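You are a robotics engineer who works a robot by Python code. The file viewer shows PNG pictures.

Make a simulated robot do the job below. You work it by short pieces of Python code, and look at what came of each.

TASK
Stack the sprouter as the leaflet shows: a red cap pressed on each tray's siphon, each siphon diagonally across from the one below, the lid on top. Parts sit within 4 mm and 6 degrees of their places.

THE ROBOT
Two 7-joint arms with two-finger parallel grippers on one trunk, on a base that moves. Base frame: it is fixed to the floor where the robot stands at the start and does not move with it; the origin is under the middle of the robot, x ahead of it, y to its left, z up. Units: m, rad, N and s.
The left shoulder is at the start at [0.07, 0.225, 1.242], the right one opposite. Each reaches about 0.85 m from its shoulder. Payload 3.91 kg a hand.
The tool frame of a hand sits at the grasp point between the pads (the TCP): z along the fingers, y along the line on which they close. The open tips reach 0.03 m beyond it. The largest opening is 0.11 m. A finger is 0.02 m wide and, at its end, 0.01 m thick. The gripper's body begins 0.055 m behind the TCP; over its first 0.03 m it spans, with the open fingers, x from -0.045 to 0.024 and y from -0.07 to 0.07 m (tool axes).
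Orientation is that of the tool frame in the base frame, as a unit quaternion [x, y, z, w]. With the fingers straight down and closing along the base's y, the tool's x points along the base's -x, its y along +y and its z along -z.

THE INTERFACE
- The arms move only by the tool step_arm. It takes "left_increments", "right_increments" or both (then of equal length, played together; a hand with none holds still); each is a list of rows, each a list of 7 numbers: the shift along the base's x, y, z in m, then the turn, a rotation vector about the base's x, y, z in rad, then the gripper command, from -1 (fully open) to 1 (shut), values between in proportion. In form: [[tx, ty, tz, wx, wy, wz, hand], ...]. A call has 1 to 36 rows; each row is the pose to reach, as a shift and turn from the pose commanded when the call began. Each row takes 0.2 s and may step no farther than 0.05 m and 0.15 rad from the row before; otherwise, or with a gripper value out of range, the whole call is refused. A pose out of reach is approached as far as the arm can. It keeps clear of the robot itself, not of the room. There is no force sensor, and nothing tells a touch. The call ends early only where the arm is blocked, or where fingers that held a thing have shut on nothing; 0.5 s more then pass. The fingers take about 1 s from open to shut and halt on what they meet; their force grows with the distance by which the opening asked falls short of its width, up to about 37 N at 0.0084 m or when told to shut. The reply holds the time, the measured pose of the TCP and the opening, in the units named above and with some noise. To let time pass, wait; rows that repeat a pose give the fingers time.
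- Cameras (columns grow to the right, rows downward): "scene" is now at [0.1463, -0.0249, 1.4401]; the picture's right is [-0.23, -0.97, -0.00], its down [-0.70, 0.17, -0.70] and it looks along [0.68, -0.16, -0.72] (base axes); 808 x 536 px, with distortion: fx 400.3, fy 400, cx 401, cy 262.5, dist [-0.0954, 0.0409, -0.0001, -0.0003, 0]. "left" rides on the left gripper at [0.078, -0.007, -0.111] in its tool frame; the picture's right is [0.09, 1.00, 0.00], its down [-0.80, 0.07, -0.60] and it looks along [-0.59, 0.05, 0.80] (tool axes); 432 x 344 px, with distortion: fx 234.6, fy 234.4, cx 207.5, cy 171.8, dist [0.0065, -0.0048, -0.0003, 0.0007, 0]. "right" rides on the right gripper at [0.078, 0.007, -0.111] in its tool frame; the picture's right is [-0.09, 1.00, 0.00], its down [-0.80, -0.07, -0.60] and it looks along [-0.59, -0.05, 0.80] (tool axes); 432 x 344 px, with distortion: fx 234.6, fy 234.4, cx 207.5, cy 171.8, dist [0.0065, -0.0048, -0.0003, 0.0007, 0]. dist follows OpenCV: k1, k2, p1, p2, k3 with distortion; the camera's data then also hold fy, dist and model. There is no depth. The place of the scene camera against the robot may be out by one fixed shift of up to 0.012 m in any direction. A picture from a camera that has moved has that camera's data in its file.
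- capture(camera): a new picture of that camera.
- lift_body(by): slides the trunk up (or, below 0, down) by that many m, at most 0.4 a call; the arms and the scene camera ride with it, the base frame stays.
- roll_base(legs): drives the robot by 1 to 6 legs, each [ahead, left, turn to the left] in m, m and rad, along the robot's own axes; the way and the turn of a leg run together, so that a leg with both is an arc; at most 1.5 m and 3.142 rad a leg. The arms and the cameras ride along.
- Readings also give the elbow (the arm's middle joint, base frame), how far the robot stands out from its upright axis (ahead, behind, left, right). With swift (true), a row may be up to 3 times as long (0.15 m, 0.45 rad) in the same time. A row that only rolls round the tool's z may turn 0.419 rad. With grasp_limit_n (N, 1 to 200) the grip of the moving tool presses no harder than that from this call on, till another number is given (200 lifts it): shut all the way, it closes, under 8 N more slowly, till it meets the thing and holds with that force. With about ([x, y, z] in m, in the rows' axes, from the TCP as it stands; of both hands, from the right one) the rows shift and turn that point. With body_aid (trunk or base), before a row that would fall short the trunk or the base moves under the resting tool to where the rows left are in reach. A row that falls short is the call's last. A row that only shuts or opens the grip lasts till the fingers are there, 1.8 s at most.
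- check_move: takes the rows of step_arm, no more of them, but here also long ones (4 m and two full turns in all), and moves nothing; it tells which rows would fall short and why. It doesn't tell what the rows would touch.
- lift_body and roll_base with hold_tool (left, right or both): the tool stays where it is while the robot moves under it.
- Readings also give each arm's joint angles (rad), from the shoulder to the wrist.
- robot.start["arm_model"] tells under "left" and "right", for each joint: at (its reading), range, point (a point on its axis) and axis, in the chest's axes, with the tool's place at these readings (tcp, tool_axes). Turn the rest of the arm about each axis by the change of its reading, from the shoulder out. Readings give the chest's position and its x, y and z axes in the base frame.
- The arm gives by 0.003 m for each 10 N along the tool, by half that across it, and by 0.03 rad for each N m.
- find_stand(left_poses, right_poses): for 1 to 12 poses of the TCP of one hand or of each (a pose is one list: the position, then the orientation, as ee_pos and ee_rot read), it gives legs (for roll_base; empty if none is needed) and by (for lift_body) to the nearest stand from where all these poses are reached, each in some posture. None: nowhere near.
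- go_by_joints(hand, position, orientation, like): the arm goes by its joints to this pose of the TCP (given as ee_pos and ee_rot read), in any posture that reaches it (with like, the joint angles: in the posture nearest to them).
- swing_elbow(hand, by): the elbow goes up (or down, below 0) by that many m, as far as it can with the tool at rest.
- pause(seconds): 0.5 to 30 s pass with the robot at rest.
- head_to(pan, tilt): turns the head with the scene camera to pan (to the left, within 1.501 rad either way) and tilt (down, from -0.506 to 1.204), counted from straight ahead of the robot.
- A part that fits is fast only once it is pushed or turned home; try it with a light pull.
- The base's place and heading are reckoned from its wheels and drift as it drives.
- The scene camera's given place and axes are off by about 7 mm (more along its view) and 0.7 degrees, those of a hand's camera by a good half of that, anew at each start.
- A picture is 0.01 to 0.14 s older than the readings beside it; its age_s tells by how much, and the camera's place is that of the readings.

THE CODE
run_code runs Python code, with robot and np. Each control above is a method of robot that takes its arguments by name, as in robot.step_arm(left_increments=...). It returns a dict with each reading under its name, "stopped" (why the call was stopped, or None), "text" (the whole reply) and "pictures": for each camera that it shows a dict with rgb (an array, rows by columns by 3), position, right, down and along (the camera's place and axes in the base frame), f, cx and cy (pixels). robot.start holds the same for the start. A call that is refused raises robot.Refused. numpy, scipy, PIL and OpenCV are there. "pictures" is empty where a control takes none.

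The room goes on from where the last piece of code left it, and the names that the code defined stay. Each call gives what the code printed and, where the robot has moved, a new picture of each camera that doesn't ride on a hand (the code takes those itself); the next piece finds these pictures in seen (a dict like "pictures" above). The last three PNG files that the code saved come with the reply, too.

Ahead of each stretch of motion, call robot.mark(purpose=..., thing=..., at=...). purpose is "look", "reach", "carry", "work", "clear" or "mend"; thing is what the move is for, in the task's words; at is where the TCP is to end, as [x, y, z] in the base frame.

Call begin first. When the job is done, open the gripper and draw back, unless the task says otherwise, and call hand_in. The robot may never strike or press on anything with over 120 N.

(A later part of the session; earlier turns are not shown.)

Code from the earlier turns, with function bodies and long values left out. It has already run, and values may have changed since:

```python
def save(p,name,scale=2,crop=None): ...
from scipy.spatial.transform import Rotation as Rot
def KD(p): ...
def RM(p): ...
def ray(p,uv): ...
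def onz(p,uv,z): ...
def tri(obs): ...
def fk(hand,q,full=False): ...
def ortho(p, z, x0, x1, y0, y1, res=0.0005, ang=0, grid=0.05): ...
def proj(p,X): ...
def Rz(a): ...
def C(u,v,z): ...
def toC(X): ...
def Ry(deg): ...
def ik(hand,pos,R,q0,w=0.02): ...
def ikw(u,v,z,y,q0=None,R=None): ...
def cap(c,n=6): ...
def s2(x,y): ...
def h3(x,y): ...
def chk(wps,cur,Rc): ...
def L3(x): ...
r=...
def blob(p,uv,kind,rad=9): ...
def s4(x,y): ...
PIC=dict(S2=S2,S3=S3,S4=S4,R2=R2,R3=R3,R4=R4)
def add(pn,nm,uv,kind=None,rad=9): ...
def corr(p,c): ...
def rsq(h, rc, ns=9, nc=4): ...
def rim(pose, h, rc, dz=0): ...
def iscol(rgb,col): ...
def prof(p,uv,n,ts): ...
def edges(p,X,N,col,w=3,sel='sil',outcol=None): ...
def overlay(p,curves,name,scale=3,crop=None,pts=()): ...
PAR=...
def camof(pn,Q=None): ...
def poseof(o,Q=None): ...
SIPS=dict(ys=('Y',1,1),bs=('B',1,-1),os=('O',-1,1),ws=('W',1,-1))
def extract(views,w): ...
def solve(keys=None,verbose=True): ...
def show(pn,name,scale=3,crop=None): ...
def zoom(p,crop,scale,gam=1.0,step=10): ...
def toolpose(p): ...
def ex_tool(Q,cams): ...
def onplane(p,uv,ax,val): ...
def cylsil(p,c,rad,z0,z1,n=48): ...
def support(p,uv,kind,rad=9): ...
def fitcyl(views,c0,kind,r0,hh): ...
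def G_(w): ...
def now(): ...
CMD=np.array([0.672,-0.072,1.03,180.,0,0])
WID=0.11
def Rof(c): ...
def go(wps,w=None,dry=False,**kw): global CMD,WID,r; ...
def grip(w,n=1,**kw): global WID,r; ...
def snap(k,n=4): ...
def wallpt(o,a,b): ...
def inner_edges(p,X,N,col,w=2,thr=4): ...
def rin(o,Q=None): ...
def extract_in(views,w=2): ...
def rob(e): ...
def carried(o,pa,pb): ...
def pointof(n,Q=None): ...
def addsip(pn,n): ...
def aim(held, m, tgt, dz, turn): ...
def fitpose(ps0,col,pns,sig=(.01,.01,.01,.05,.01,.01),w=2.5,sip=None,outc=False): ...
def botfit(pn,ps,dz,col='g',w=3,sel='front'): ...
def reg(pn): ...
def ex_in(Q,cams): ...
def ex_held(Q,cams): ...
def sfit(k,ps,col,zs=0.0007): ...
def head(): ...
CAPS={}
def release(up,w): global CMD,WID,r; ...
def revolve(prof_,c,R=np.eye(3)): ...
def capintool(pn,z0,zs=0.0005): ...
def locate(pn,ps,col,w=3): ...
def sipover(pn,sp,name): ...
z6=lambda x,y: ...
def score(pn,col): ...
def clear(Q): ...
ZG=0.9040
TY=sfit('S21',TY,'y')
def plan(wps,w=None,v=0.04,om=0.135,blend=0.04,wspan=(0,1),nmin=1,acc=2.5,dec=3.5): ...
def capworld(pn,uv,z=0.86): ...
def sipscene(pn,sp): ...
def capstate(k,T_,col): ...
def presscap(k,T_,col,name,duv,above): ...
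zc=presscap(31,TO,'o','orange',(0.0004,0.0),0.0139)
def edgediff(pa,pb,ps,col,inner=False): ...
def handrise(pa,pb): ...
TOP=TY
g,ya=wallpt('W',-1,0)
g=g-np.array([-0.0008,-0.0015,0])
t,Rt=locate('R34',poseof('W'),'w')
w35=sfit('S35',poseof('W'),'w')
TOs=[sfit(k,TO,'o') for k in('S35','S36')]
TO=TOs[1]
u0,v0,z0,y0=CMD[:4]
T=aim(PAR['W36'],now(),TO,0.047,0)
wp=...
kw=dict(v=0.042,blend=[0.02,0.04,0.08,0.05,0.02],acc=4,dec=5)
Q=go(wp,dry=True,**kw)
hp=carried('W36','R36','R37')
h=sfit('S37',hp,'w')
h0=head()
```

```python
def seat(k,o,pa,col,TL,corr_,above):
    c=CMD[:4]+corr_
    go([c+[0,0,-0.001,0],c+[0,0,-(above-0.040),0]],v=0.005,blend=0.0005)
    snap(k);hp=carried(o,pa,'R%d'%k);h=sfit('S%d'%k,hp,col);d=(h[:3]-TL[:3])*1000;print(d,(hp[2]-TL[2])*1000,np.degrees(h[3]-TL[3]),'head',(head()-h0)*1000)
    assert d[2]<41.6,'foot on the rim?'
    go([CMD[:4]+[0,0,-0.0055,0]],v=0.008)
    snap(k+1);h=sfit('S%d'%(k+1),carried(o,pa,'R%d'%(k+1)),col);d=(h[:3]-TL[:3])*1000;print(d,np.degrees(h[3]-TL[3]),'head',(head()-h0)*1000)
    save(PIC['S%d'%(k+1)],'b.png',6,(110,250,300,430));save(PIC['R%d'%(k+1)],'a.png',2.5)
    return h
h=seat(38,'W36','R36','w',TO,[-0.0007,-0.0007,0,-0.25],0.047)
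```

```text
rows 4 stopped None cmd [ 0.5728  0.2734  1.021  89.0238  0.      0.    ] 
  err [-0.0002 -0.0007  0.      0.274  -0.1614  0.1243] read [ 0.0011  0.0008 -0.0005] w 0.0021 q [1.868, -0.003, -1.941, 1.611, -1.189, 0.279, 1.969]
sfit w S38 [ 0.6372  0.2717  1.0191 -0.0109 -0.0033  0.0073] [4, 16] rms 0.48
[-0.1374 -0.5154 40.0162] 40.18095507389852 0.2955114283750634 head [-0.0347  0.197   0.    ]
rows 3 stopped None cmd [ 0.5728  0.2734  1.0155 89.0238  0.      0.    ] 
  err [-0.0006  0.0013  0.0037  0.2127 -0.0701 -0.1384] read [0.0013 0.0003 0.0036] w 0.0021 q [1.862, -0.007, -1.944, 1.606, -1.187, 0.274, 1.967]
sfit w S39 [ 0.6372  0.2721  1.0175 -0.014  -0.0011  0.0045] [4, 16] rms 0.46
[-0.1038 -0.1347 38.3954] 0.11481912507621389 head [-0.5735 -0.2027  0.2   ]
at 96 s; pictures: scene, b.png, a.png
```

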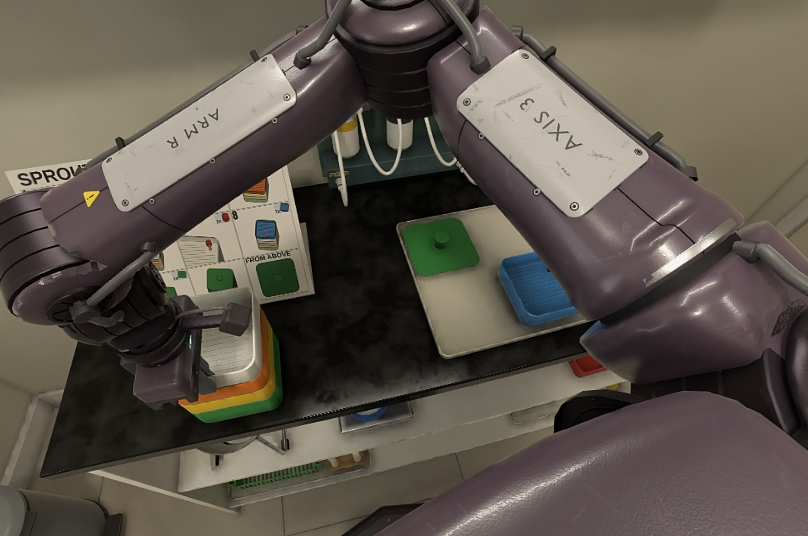

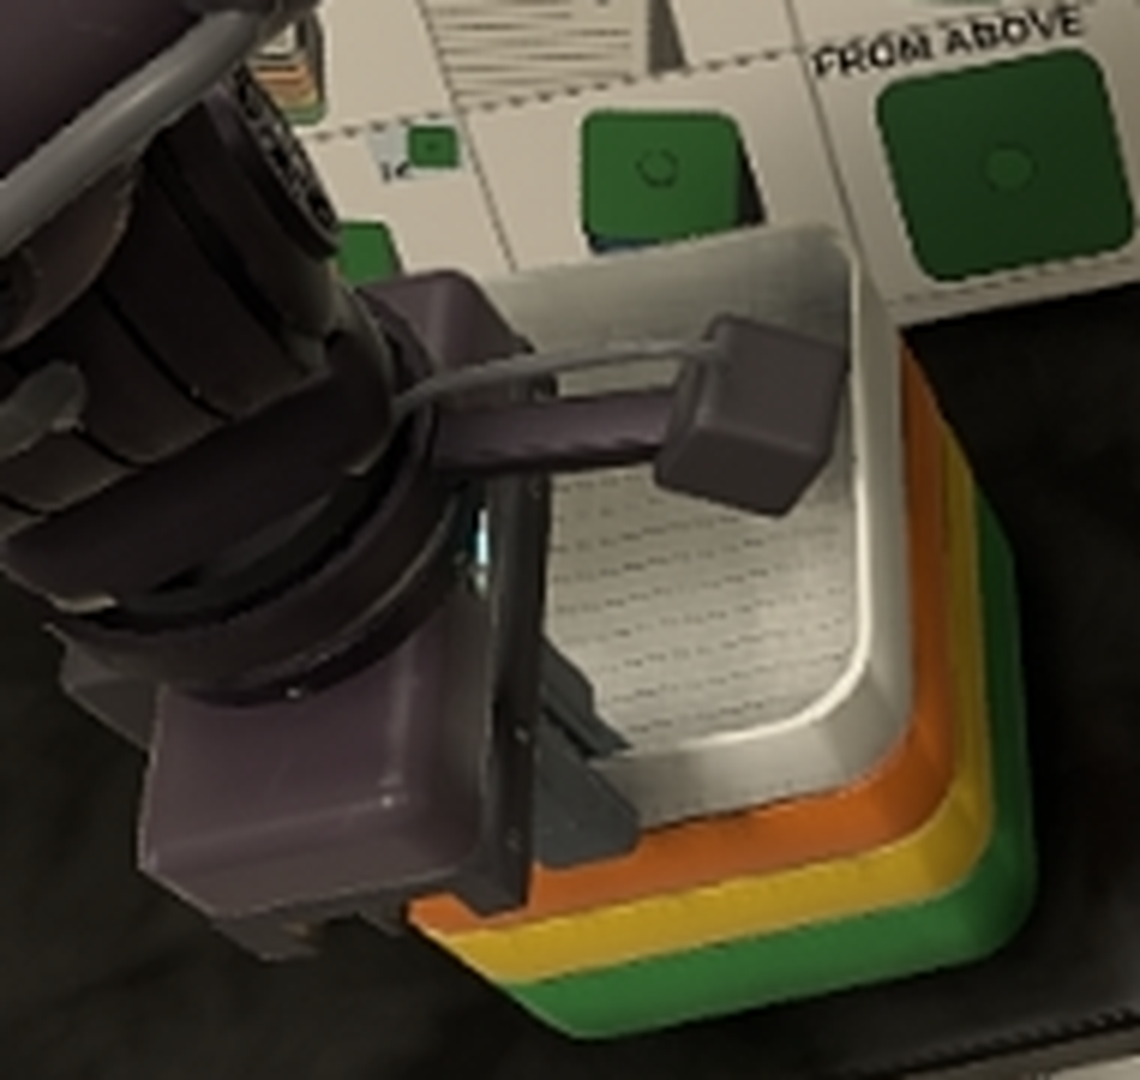

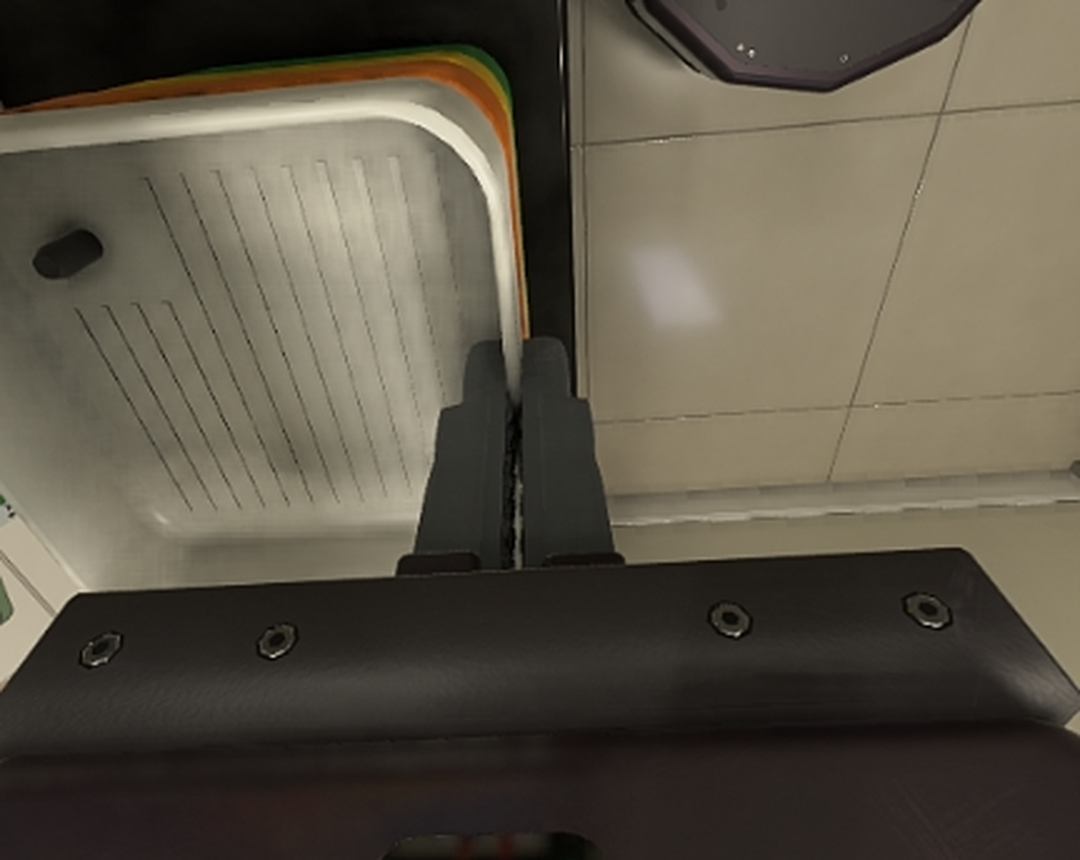

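```python
def chkwp(wps):
    rows=[[float(a) for a in np.r_[C(*q[:3])-C(*CMD[:3]),Rot.from_matrix(Rof(np.r_[q,0,0])@Rof(CMD).T).as_rotvec(),G_(WID)]] for q in wps]
    t_=robot.check_move(right_increments=rows)['text'];print(t_);return t_.startswith('every')
robot.mark(purpose="clear",thing="the white tray",at=L3(C(CMD[0],CMD[1],CMD[2]+0.003)))
release(0.003,0.03)
assert r['right_gripper_width']>0.015
c=CAPS['c3']+[0.001,0.001,0]
wp=[(CMD[0],CMD[1],1.075,CMD[3]),(0.61,0.16,1.07,90),(0.68,-0.13,0.975,90),(c[0],c[1],0.955,90),(c[0],c[1],0.922,90)]
back=[(c[0],c[1],0.8925,90),(c[0],c[1],0.955,90),(0.69,-0.13,0.975,90),(0.676,0.13,1.08,90),(0.676,0.235,1.08,90),(0.676,0.235,1.015,90)]
assert chkwp(wp+back)
robot.mark(purpose="reach",thing="a red cap",at=L3(C(c[0],c[1],0.8925)))
go(wp,v=0.045,blend=[0.025,0.05,0.08,0.025])
snap(40);save(PIC['R40'],'a.png',3);save(PIC['S40'],'b.png',6,(110,250,300,430))
TW=sfit('S40',h,'w');print((TW[:3]-TO[:3])*1000)
ct=capintool('R40',now()[2]-0.8597)
```

```text
release None 0.03
every row is in reach
rows 21 stopped None cmd [ 0.6384 -0.4713  0.922  90.      0.      0.    ] 
  err [-0.0004  0.0013  0.0004 -0.1404  0.0266  0.2823] read [0.0011 0.0001 0.001 ] w 0.03 q [1.36, 1.831, -1.836, 1.419, -1.115, 0.122, -0.044]
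sfit w S40 [ 0.6377  0.2721  1.0169 -0.0137 -0.0028  0.004 ] [15, 25] rms 0.39
[ 0.3199 -0.1141 37.8054]
cap in tool [-1.6403 -0.2094 62.6346] 0.33
at 102 s; pictures: scene, a.png, b.png
```

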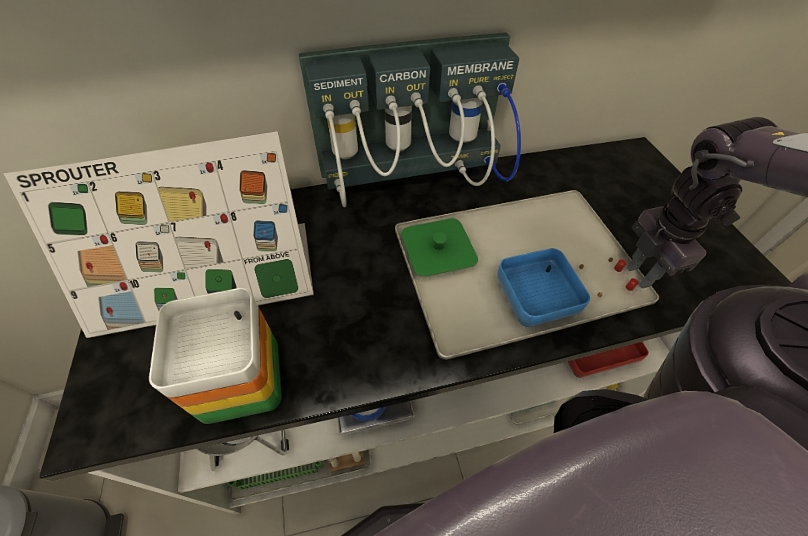

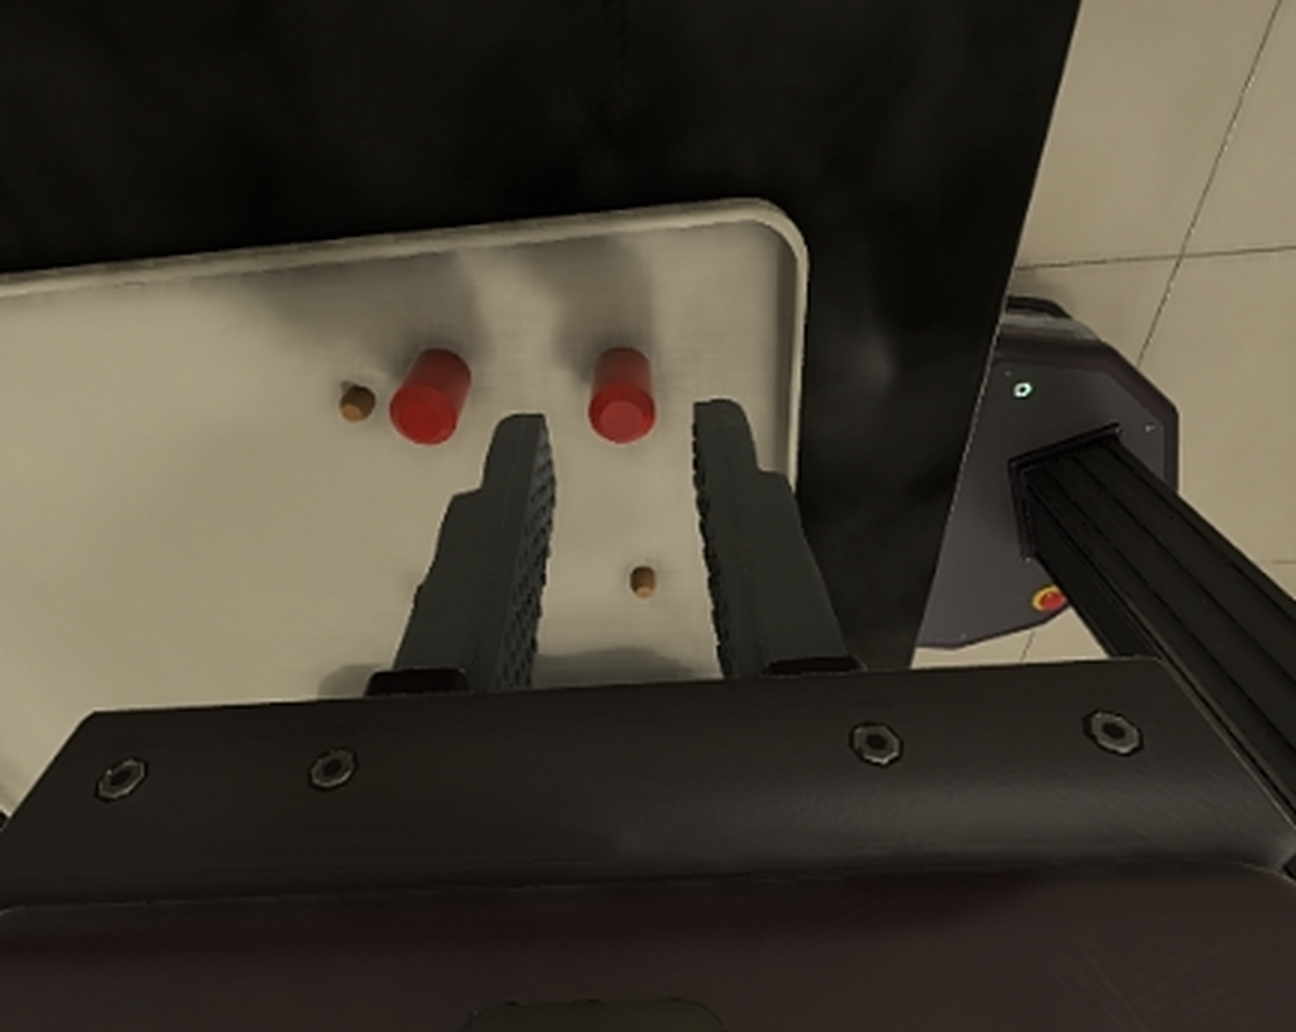

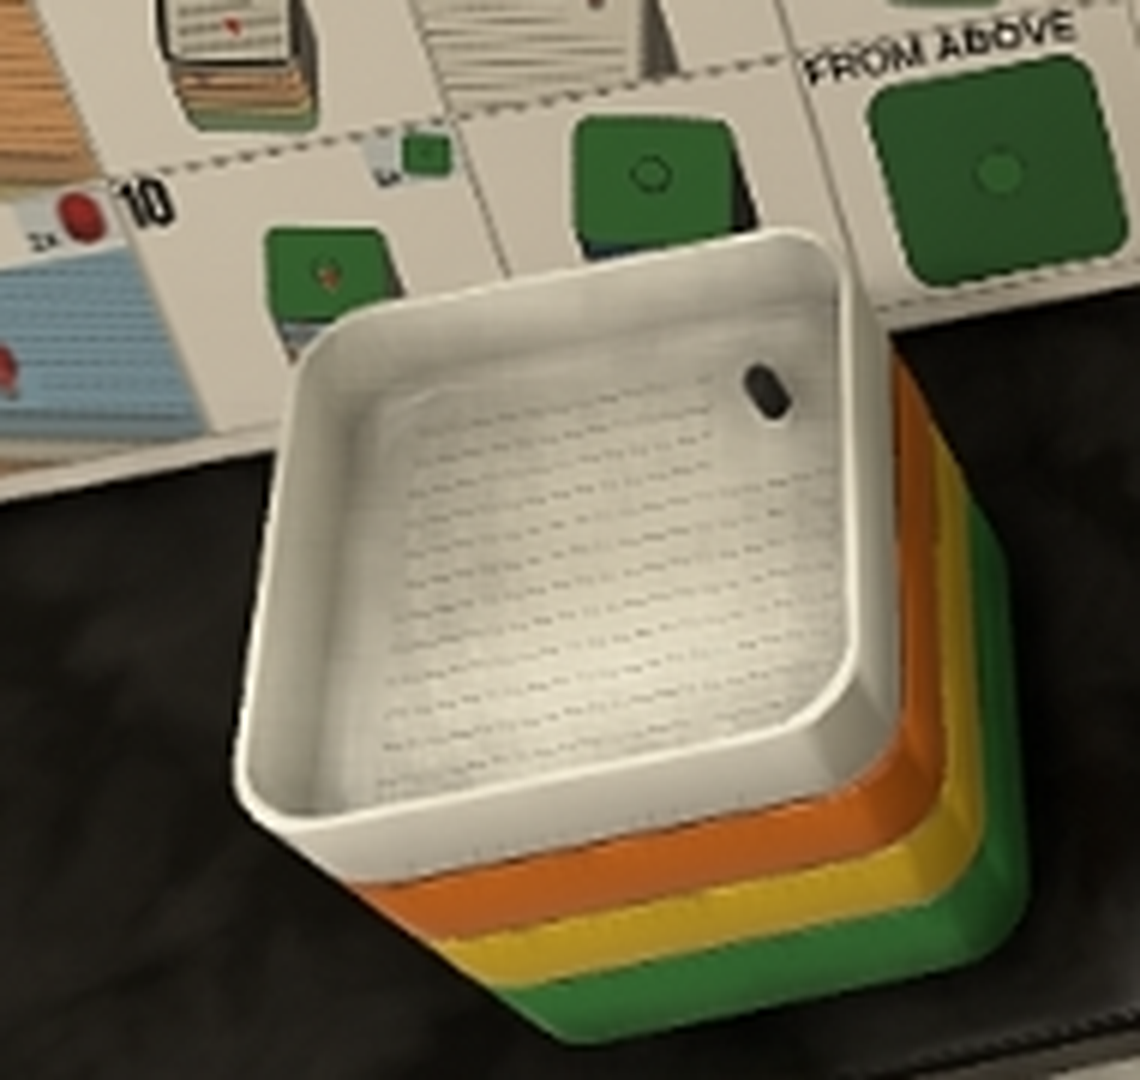

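```python
go([(CMD[0]-ct[1],CMD[1]-ct[0],0.8922,90)],v=0.025)
snap(41);ct=capintool('R41',0.0327);assert np.abs(ct[:2]).max()<0.003
grip(0.0);assert 0.012<r['right_gripper_width']<0.017
snap(42);ct=capintool('R42',0.0327)
TW=sfit('S42',TW,'w');TW[4:]*=0.3
PAR['TW']=TW;SIPS['tw']=('TW',1,-1);sp=toC(pointof('tw'));print('siphon mid',sp);sipscene('S42',sp)
OFFS=np.array([-0.0013,-0.0012,-0.0005])
robot.mark(purpose="carry",thing="the red cap for the white tray",at=L3(C(sp[0],sp[1],sp[2]+0.007+0.0328)))
t=np.array([sp[0]+ct[1],sp[1]+ct[0],sp[2]+0.007+0.007+ct[2]])-OFFS
wp=[(CMD[0],CMD[1],0.955,90),(0.69,-0.13,0.975,90),(t[0],0.13,1.082,90),(t[0],t[1],1.08,90),(t[0],t[1],t[2],90)]
kw=dict(v=0.045,blend=[0.025,0.08,0.05,0.025],acc=3,dec=4.5)
Q=go(wp,dry=True,**kw);print(Q[:3,:3]-CMD[:3],Q[-5:,:3]-t)
go(wp,**kw)
snap(43);capintool('R43',0.0327);save(PIC['R43'],'b.png',3)
t,Rt=locate('R43',TW,'w');cb=toC(t+Rt@ct);print('cap bottom - siphon mid',(cb-sp)*1000);sipover('R43',sp,'a.png');h0=head()
```

```text
rows 3 stopped None cmd [ 0.6387 -0.4696  0.8922 90.      0.      0.    ] 
  err [-0.0012  0.0001  0.0004 -0.2304  0.0342  0.3067] read [ 0.0016 -0.0012  0.0007] w 0.03 q [1.328, 1.778, -1.918, 1.382, -1.004, 0.152, -0.012]
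cap in tool [-0.5924  0.4329 32.7783] 0.81
grip None 0.015 err [-0.0004  0.0006  0.0004  0.0962  0.0898 -0.0219]
cap in tool [-0.2063 -0.283  32.8257] 0.83
sfit w S42 [ 0.6379  0.2723  1.0167 -0.0131 -0.0028  0.0034] [15, 25] rms 0.42
siphon mid [0.6754 0.2337 0.9901]
siphon seen - model [-0.1561 -0.2314  0.    ]
21 every row is in reach
[[0.     0.     0.0149]
 [0.0001 0.0006 0.0447]
 [0.0053 0.035  0.0649]] [[ 0.     -0.0653  0.0435]
 [ 0.     -0.0256  0.043 ]
 [ 0.     -0.0012  0.0297]
 [ 0.      0.      0.0099]
 [ 0.      0.      0.    ]]
rows 21 stopped None cmd [ 0.6764  0.2347  1.0375 90.      0.      0.    ] 
  err [-0.0016 -0.0002  0.0006  0.0517 -0.0907  0.0006] read [ 0.0005  0.0005 -0.0003] w 0.0149 q [1.897, 0.134, -2.021, 1.464, -1.201, 0.361, 1.667]
cap in tool [-1.9626 -0.3684 34.3473] 1.35
locate R43 [8, 12] rms 0.82 tool [0.6748 0.2338 1.0377] -cmd [-1.6074 -0.8853  0.2511] [90.192  -0.0983 -0.0244]
cap bottom - siphon mid [-0.2941  0.2594 14.7509]
at 109 s; pictures: scene, b.png, a.png
```

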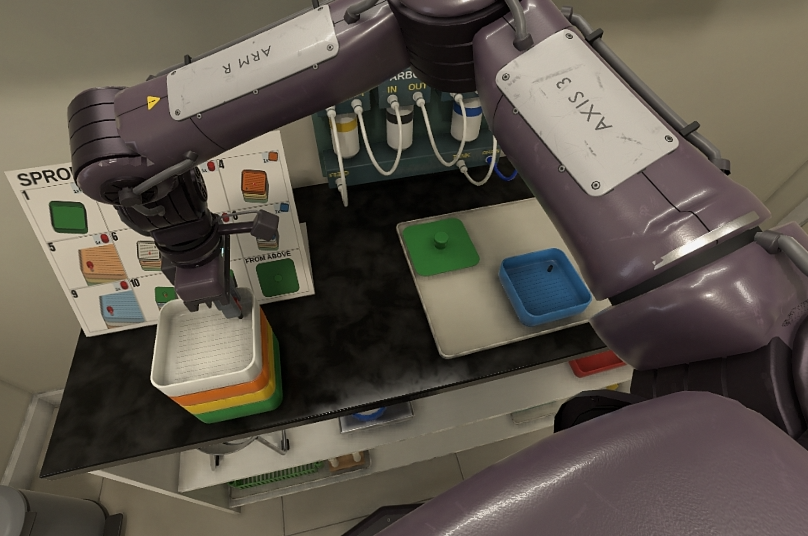

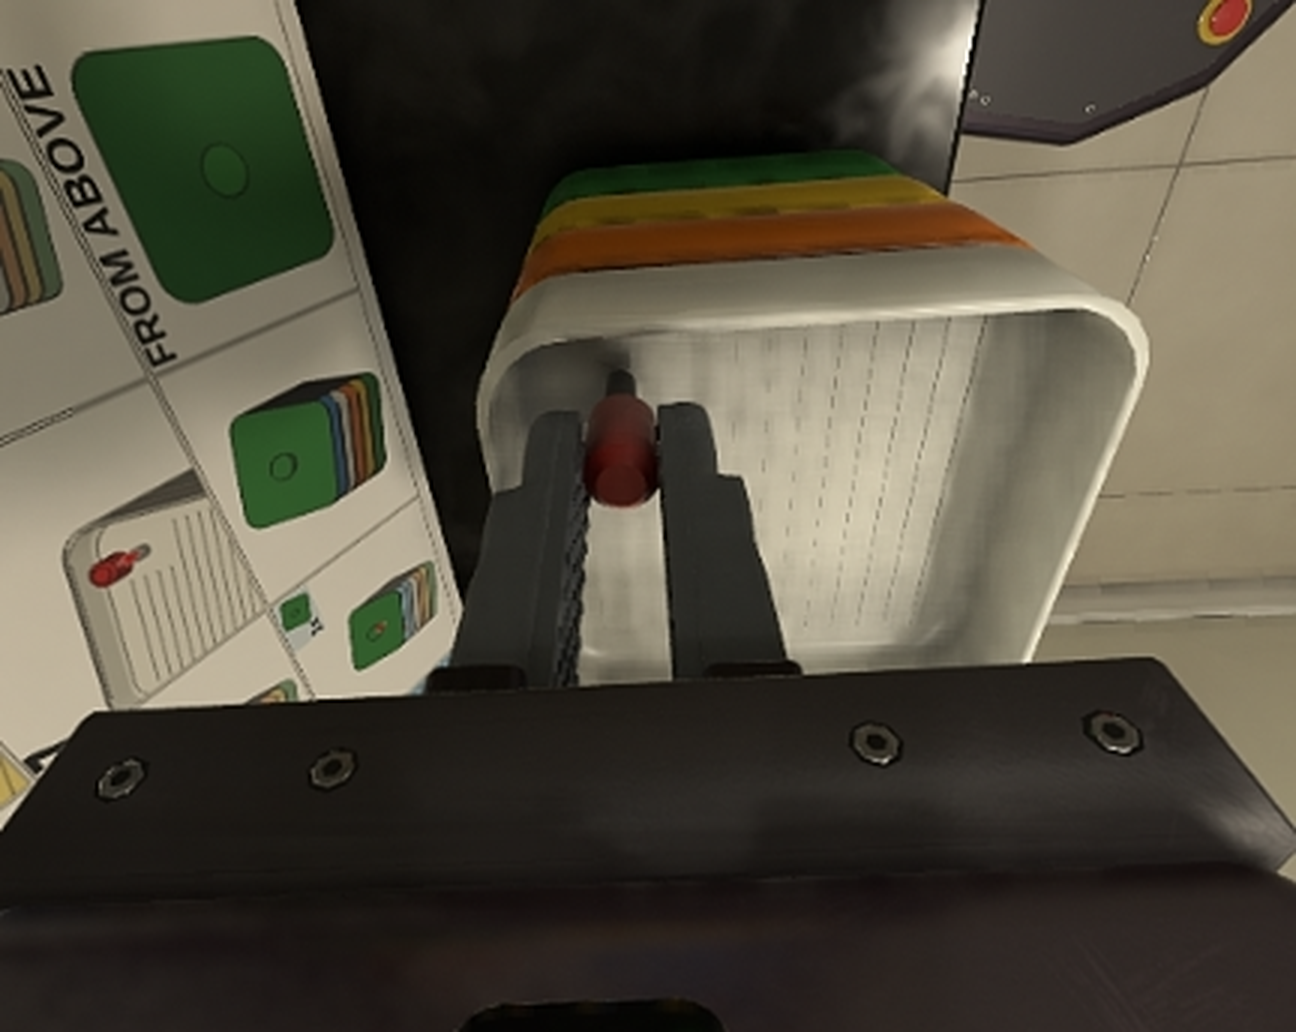

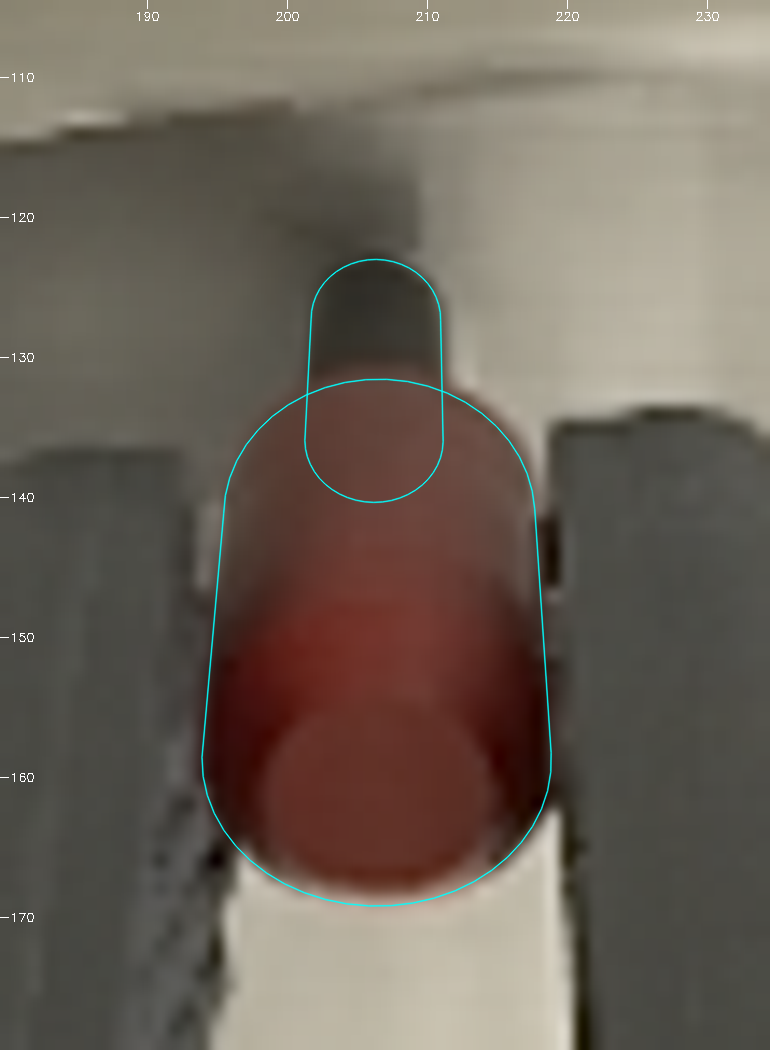

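```python
ct[0]+=0.0005
zc=presscap(44,TW,'w','white',(0.0002,0.0002),0.0147)
def pullcheck(k,T_,col):
    global TOP
    TOP=T_;a,b='R%d'%k,'R%d'%(k+1);handrise(a,b)
    for inner in(False,True):
        edgediff(a,b,T_,col,inner)
        p=camof(a);q=dict(p);q['position']=p['position']+[0,0,0.0025];X,N=rim(T_,*(PAR['shape']-0.0031*inner));E=(inner_edges if inner else edges)(p,X,N,col,2);i=E[:,0].astype(int)
        print('if loose',' '.join('%d:%.1f'%(a_,b_) for a_,b_ in zip(i,np.sum((proj(q,X[i])-proj(p,X[i]))*E[:,3:5],1))))
pullcheck(45,TW,'w')
```

```text
rows 4 stopped None cmd [ 0.6766  0.2349  1.0246 90.      0.      0.    ] 
  err [ 0.0007  0.0004 -0.0002  0.0954 -0.1194 -0.0144] read [ 0.0022 -0.0015 -0.0003] w 0.0149 q [1.869, 0.129, -2.032, 1.452, -1.183, 0.34, 1.663]
locate R44 [7, 9] rms 0.81 tool [0.676  0.2339 1.0235] -cmd [-0.6343 -0.9747 -1.0771] [90.0879 -0.0604  0.1495]
  cap bottom - siphon mid [ 0.7805 -0.1088  0.5226] head [-0.0985 -0.0174  0.    ]
rows 4 stopped None cmd [ 0.6766  0.2349  1.0081 90.      0.      0.    ] 
  err [-0.0011 -0.001   0.0073  0.0064  0.0496 -0.0547] read [-0.0004 -0.0007  0.0085] w 0.0149 q [1.862, 0.117, -2.059, 1.443, -1.152, 0.342, 1.669]
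locate R45 [7, 12] rms 0.45 tool [0.6752 0.2337 1.016 ] -cmd [-1.4266 -1.1801  7.9201] [90.0868  0.1215 -0.0542]
  cap bottom - siphon mid [ 0.1049 -0.2101 -6.9802] head [-3.1747 -1.5752  0.9   ]
rows 3 stopped None cmd [ 0.6766  0.2349  1.0181 90.      0.      0.    ] 
  err [-0.0016 -0.0022  0.0002  0.0839 -0.2418 -0.0567] read [-0.0003 -0.0006 -0.0006] w 0.0149 q [1.869, 0.122, -2.053, 1.457, -1.161, 0.339, 1.676]
sfit w S45 [ 0.6377  0.2717  1.0172 -0.0183 -0.005   0.0028] [12, 25] rms 0.57
sfit w S46 [ 0.6375  0.2719  1.0171 -0.0157 -0.0047 -0.0005] [12, 25] rms 0.50
camera moved [-0.3304 -0.247   1.3126] +- [0.0917 0.1435 0.0657] 62 80
R45 R46 29:-0.4 32:-0.6 33:-0.5 34:-0.6 35:-0.5 51:-0.2
if loose 29:-3.1 30:-3.2 32:-3.5 33:-3.6 34:-3.8 35:-3.7 51:-0.9
R45 R46 38:0.0 39:0.1 40:0.1 41:0.0 42:-0.3 43:0.1 44:-0.2 45:-0.7 46:0.0 47:0.0 48:-0.2 49:-0.4 50:-0.3
if loose 38:1.7 39:2.3 40:2.2 41:2.2 42:2.2 43:2.2 44:2.2 46:2.2 47:2.2 48:2.0 49:1.4 50:0.4
at 113 s; pictures: scene, a.png
```

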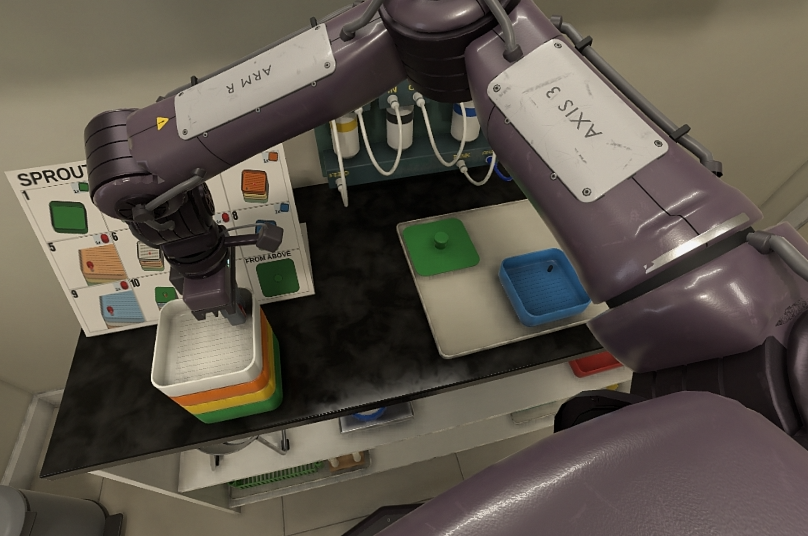

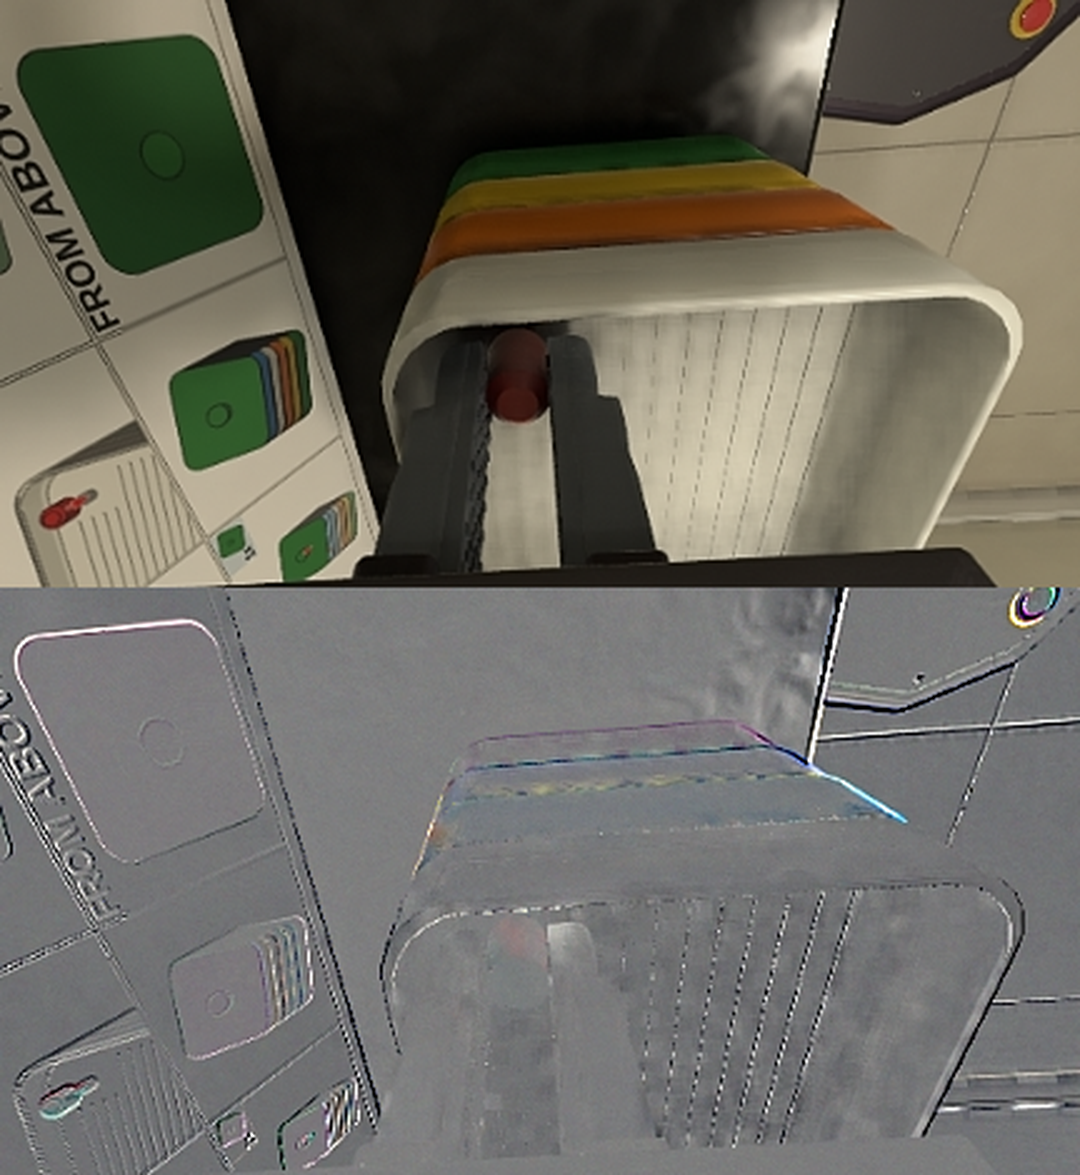

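```python
go([(CMD[0],CMD[1],CMD[2]+0.0016,90)],v=0.012)
snap(46);pullcheck(45,TW,'w');sfit('S46',TW,'w',0.005)
A_,B_=PIC['R45']['f32'],PIC['R46']['f32']
save(np.vstack([PIC['R46']['rgb'][:235],np.clip(128+3*(B_-A_),0,255).astype(np.uint8)[:235]]),'a.png',2.5)
```

```text
rows 1 stopped None cmd [ 0.6766  0.2349  1.0197 90.      0.      0.    ] 
  err [-0.0021 -0.0004 -0.0013  0.2088 -0.1549  0.0412] read [0.0005 0.0002 0.0003] w 0.0149 q [1.873, 0.124, -2.051, 1.459, -1.162, 0.342, 1.676]
camera moved [-0.2301 -0.1482  3.4157] +- [0.099  0.1754 0.0746] 62 80
R45 R46 29:-0.4 32:-0.6 33:-0.5 34:-0.6 35:-0.5 51:-0.2
if loose 29:-3.1 30:-3.2 32:-3.5 33:-3.6 34:-3.8 35:-3.7 51:-0.9
R45 R46 38:0.0 39:0.1 40:0.2 41:0.0 42:-0.3 43:0.1 44:-0.2 45:-0.7 46:0.0 47:0.0 48:-0.2 49:-0.4 50:-0.3
if loose 38:1.7 39:2.3 40:2.2 41:2.2 42:2.2 43:2.2 44:2.2 46:2.2 47:2.2 48:2.0 49:1.4 50:0.4
sfit w S46 [ 0.6374  0.2721  1.0194 -0.0172 -0.0062 -0.0004] [12, 25] rms 0.63
at 113 s; pictures: scene, a.png
```

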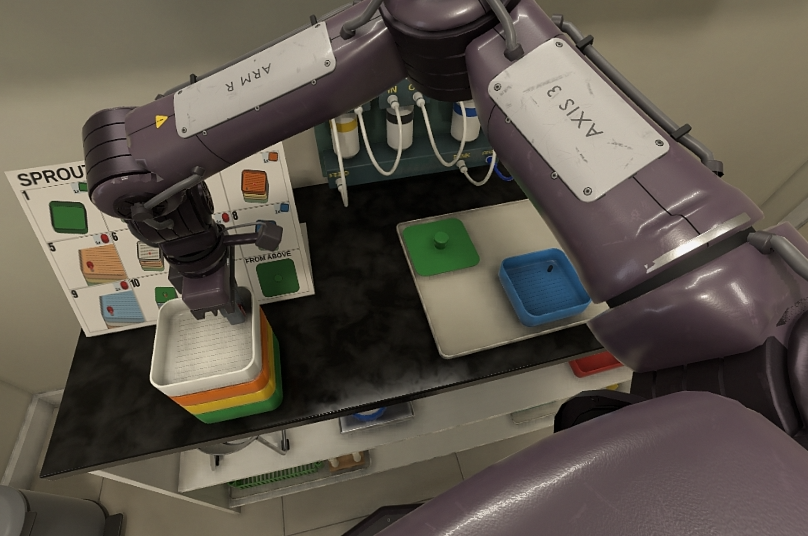

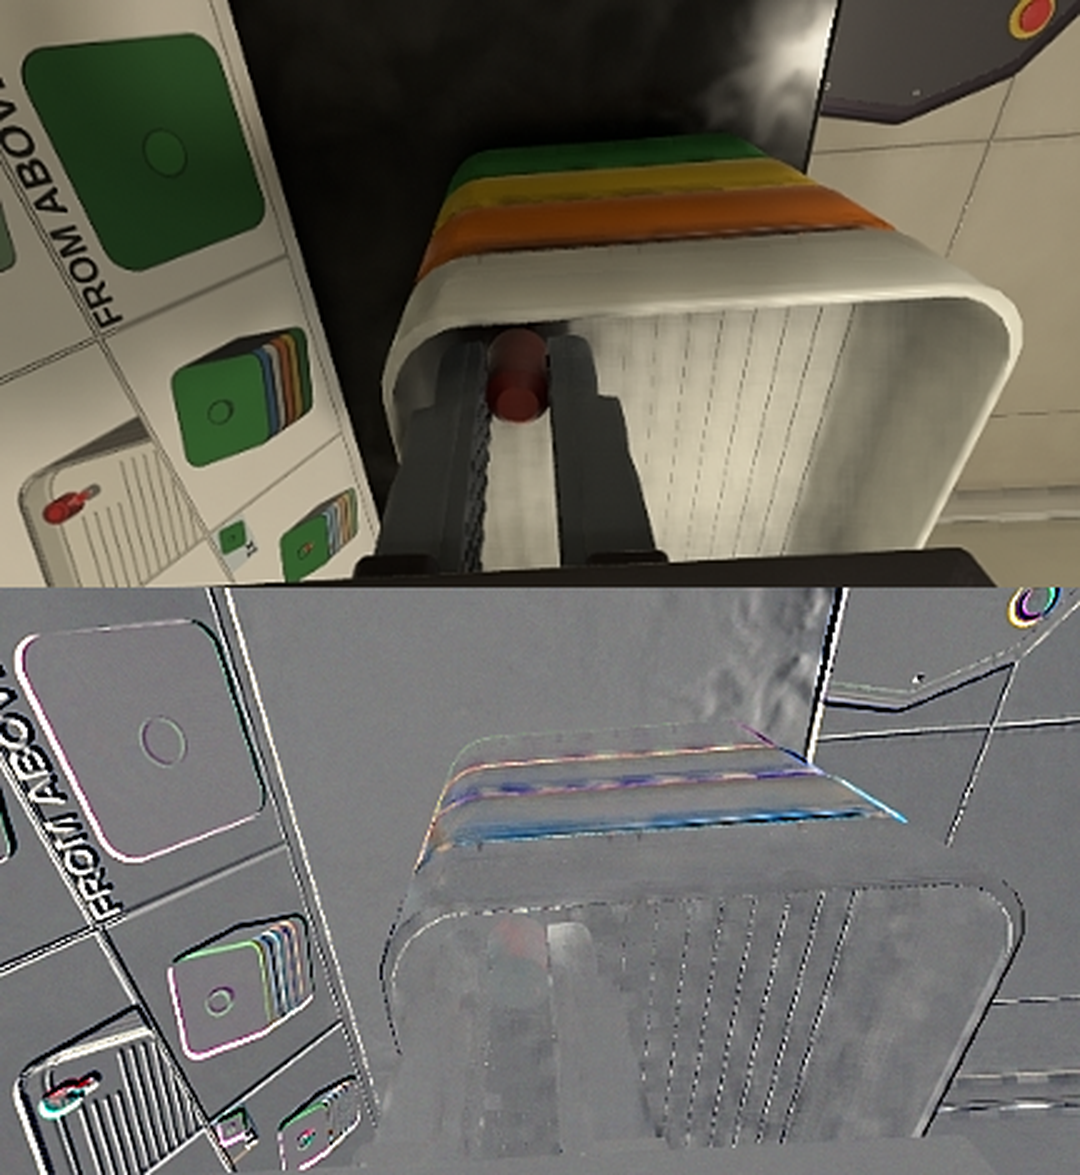

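```python
robot.mark(purpose="clear",thing="the white tray's red cap",at=L3(C(CMD[0],CMD[1],1.016)))
go([(CMD[0]+0.0002,CMD[1],1.0158,90)],v=0.015)
grip(0.022)
g,ya=wallpt('B',0,1);g=g-np.array([-0.0012,-0.0005,0]);print(g,ya)
wp=[(CMD[0],CMD[1],1.08,90),(0.675,0.14,1.075,75),(g[0],g[1],0.975,ya),(g[0],g[1],0.942,ya)]
back=[(g[0],g[1],0.9045,ya),(g[0],g[1],0.965,ya),(0.66,-0.1,1.02,70),(0.645,0.03,1.087,140),(0.639,0.207,1.085,179),(0.639,0.207,1.058,179)]
assert chkwp(wp+back)
robot.mark(purpose="reach",thing="the blue tray",at=L3(C(g[0],g[1],ZG)))
go(wp,w=0.026,wspan=(0.3,0.35),v=0.04,blend=[0.025,0.05,0.025])
snap(47);save(PIC['R47'],'a.png',3);save(PIC['S47'],'b.png',6,(110,250,300,430))
TW=sfit('S47',TW,'w');print((TW[:3]-TO[:3])*1000)
sfit('S47',poseof('B'),'b')
t,Rt=locate('R47',poseof('B'),'b');d=(toC(t)-wallpt('B',0,1)[0]);print(d*1000)
```

```text
rows 1 stopped None cmd [ 0.6768  0.2349  1.0158 90.      0.      0.    ] 
  err [-0.0011 -0.0018  0.0012  0.0965 -0.027  -0.0512] read [ 0.0005 -0.0005  0.0011] w 0.0149 q [1.866, 0.122, -2.053, 1.456, -1.159, 0.335, 1.676]
grip None 0.0224 err [-0.0022 -0.0004 -0.0013  0.0257 -0.1665 -0.0545]
[ 0.6721 -0.2191  0.902 ] 0.5737955602497862
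every row is in reach
rows 17 stopped None cmd [ 0.6721 -0.2191  0.942   0.5738  0.      0.    ] 
  err [-0.0012  0.0004  0.0003 -0.0651  0.1076  0.1547] read [0.0005 0.     0.0014] w 0.0262 q [1.969, 1.564, -2.299, 1.932, -1.26, -0.11, 2.253]
sfit w S47 [ 0.6377  0.2724  1.0166 -0.0138 -0.0009  0.0034] [16, 25] rms 0.44
[ 0.3989  0.1406 37.458 ]
sfit b S47 [ 0.6713 -0.2851  0.9021  0.0153  0.0009  0.0034] [8, 19] rms 0.68
locate R47 [21, 22] rms 0.67 tool [ 0.6694 -0.2194  0.9421] -cmd [-2.7667 -0.3527  0.0995] [0.5787 0.19   0.0169]
[-1.5667  0.1473 40.0634]
at 120 s; pictures: scene, a.png, b.png
```

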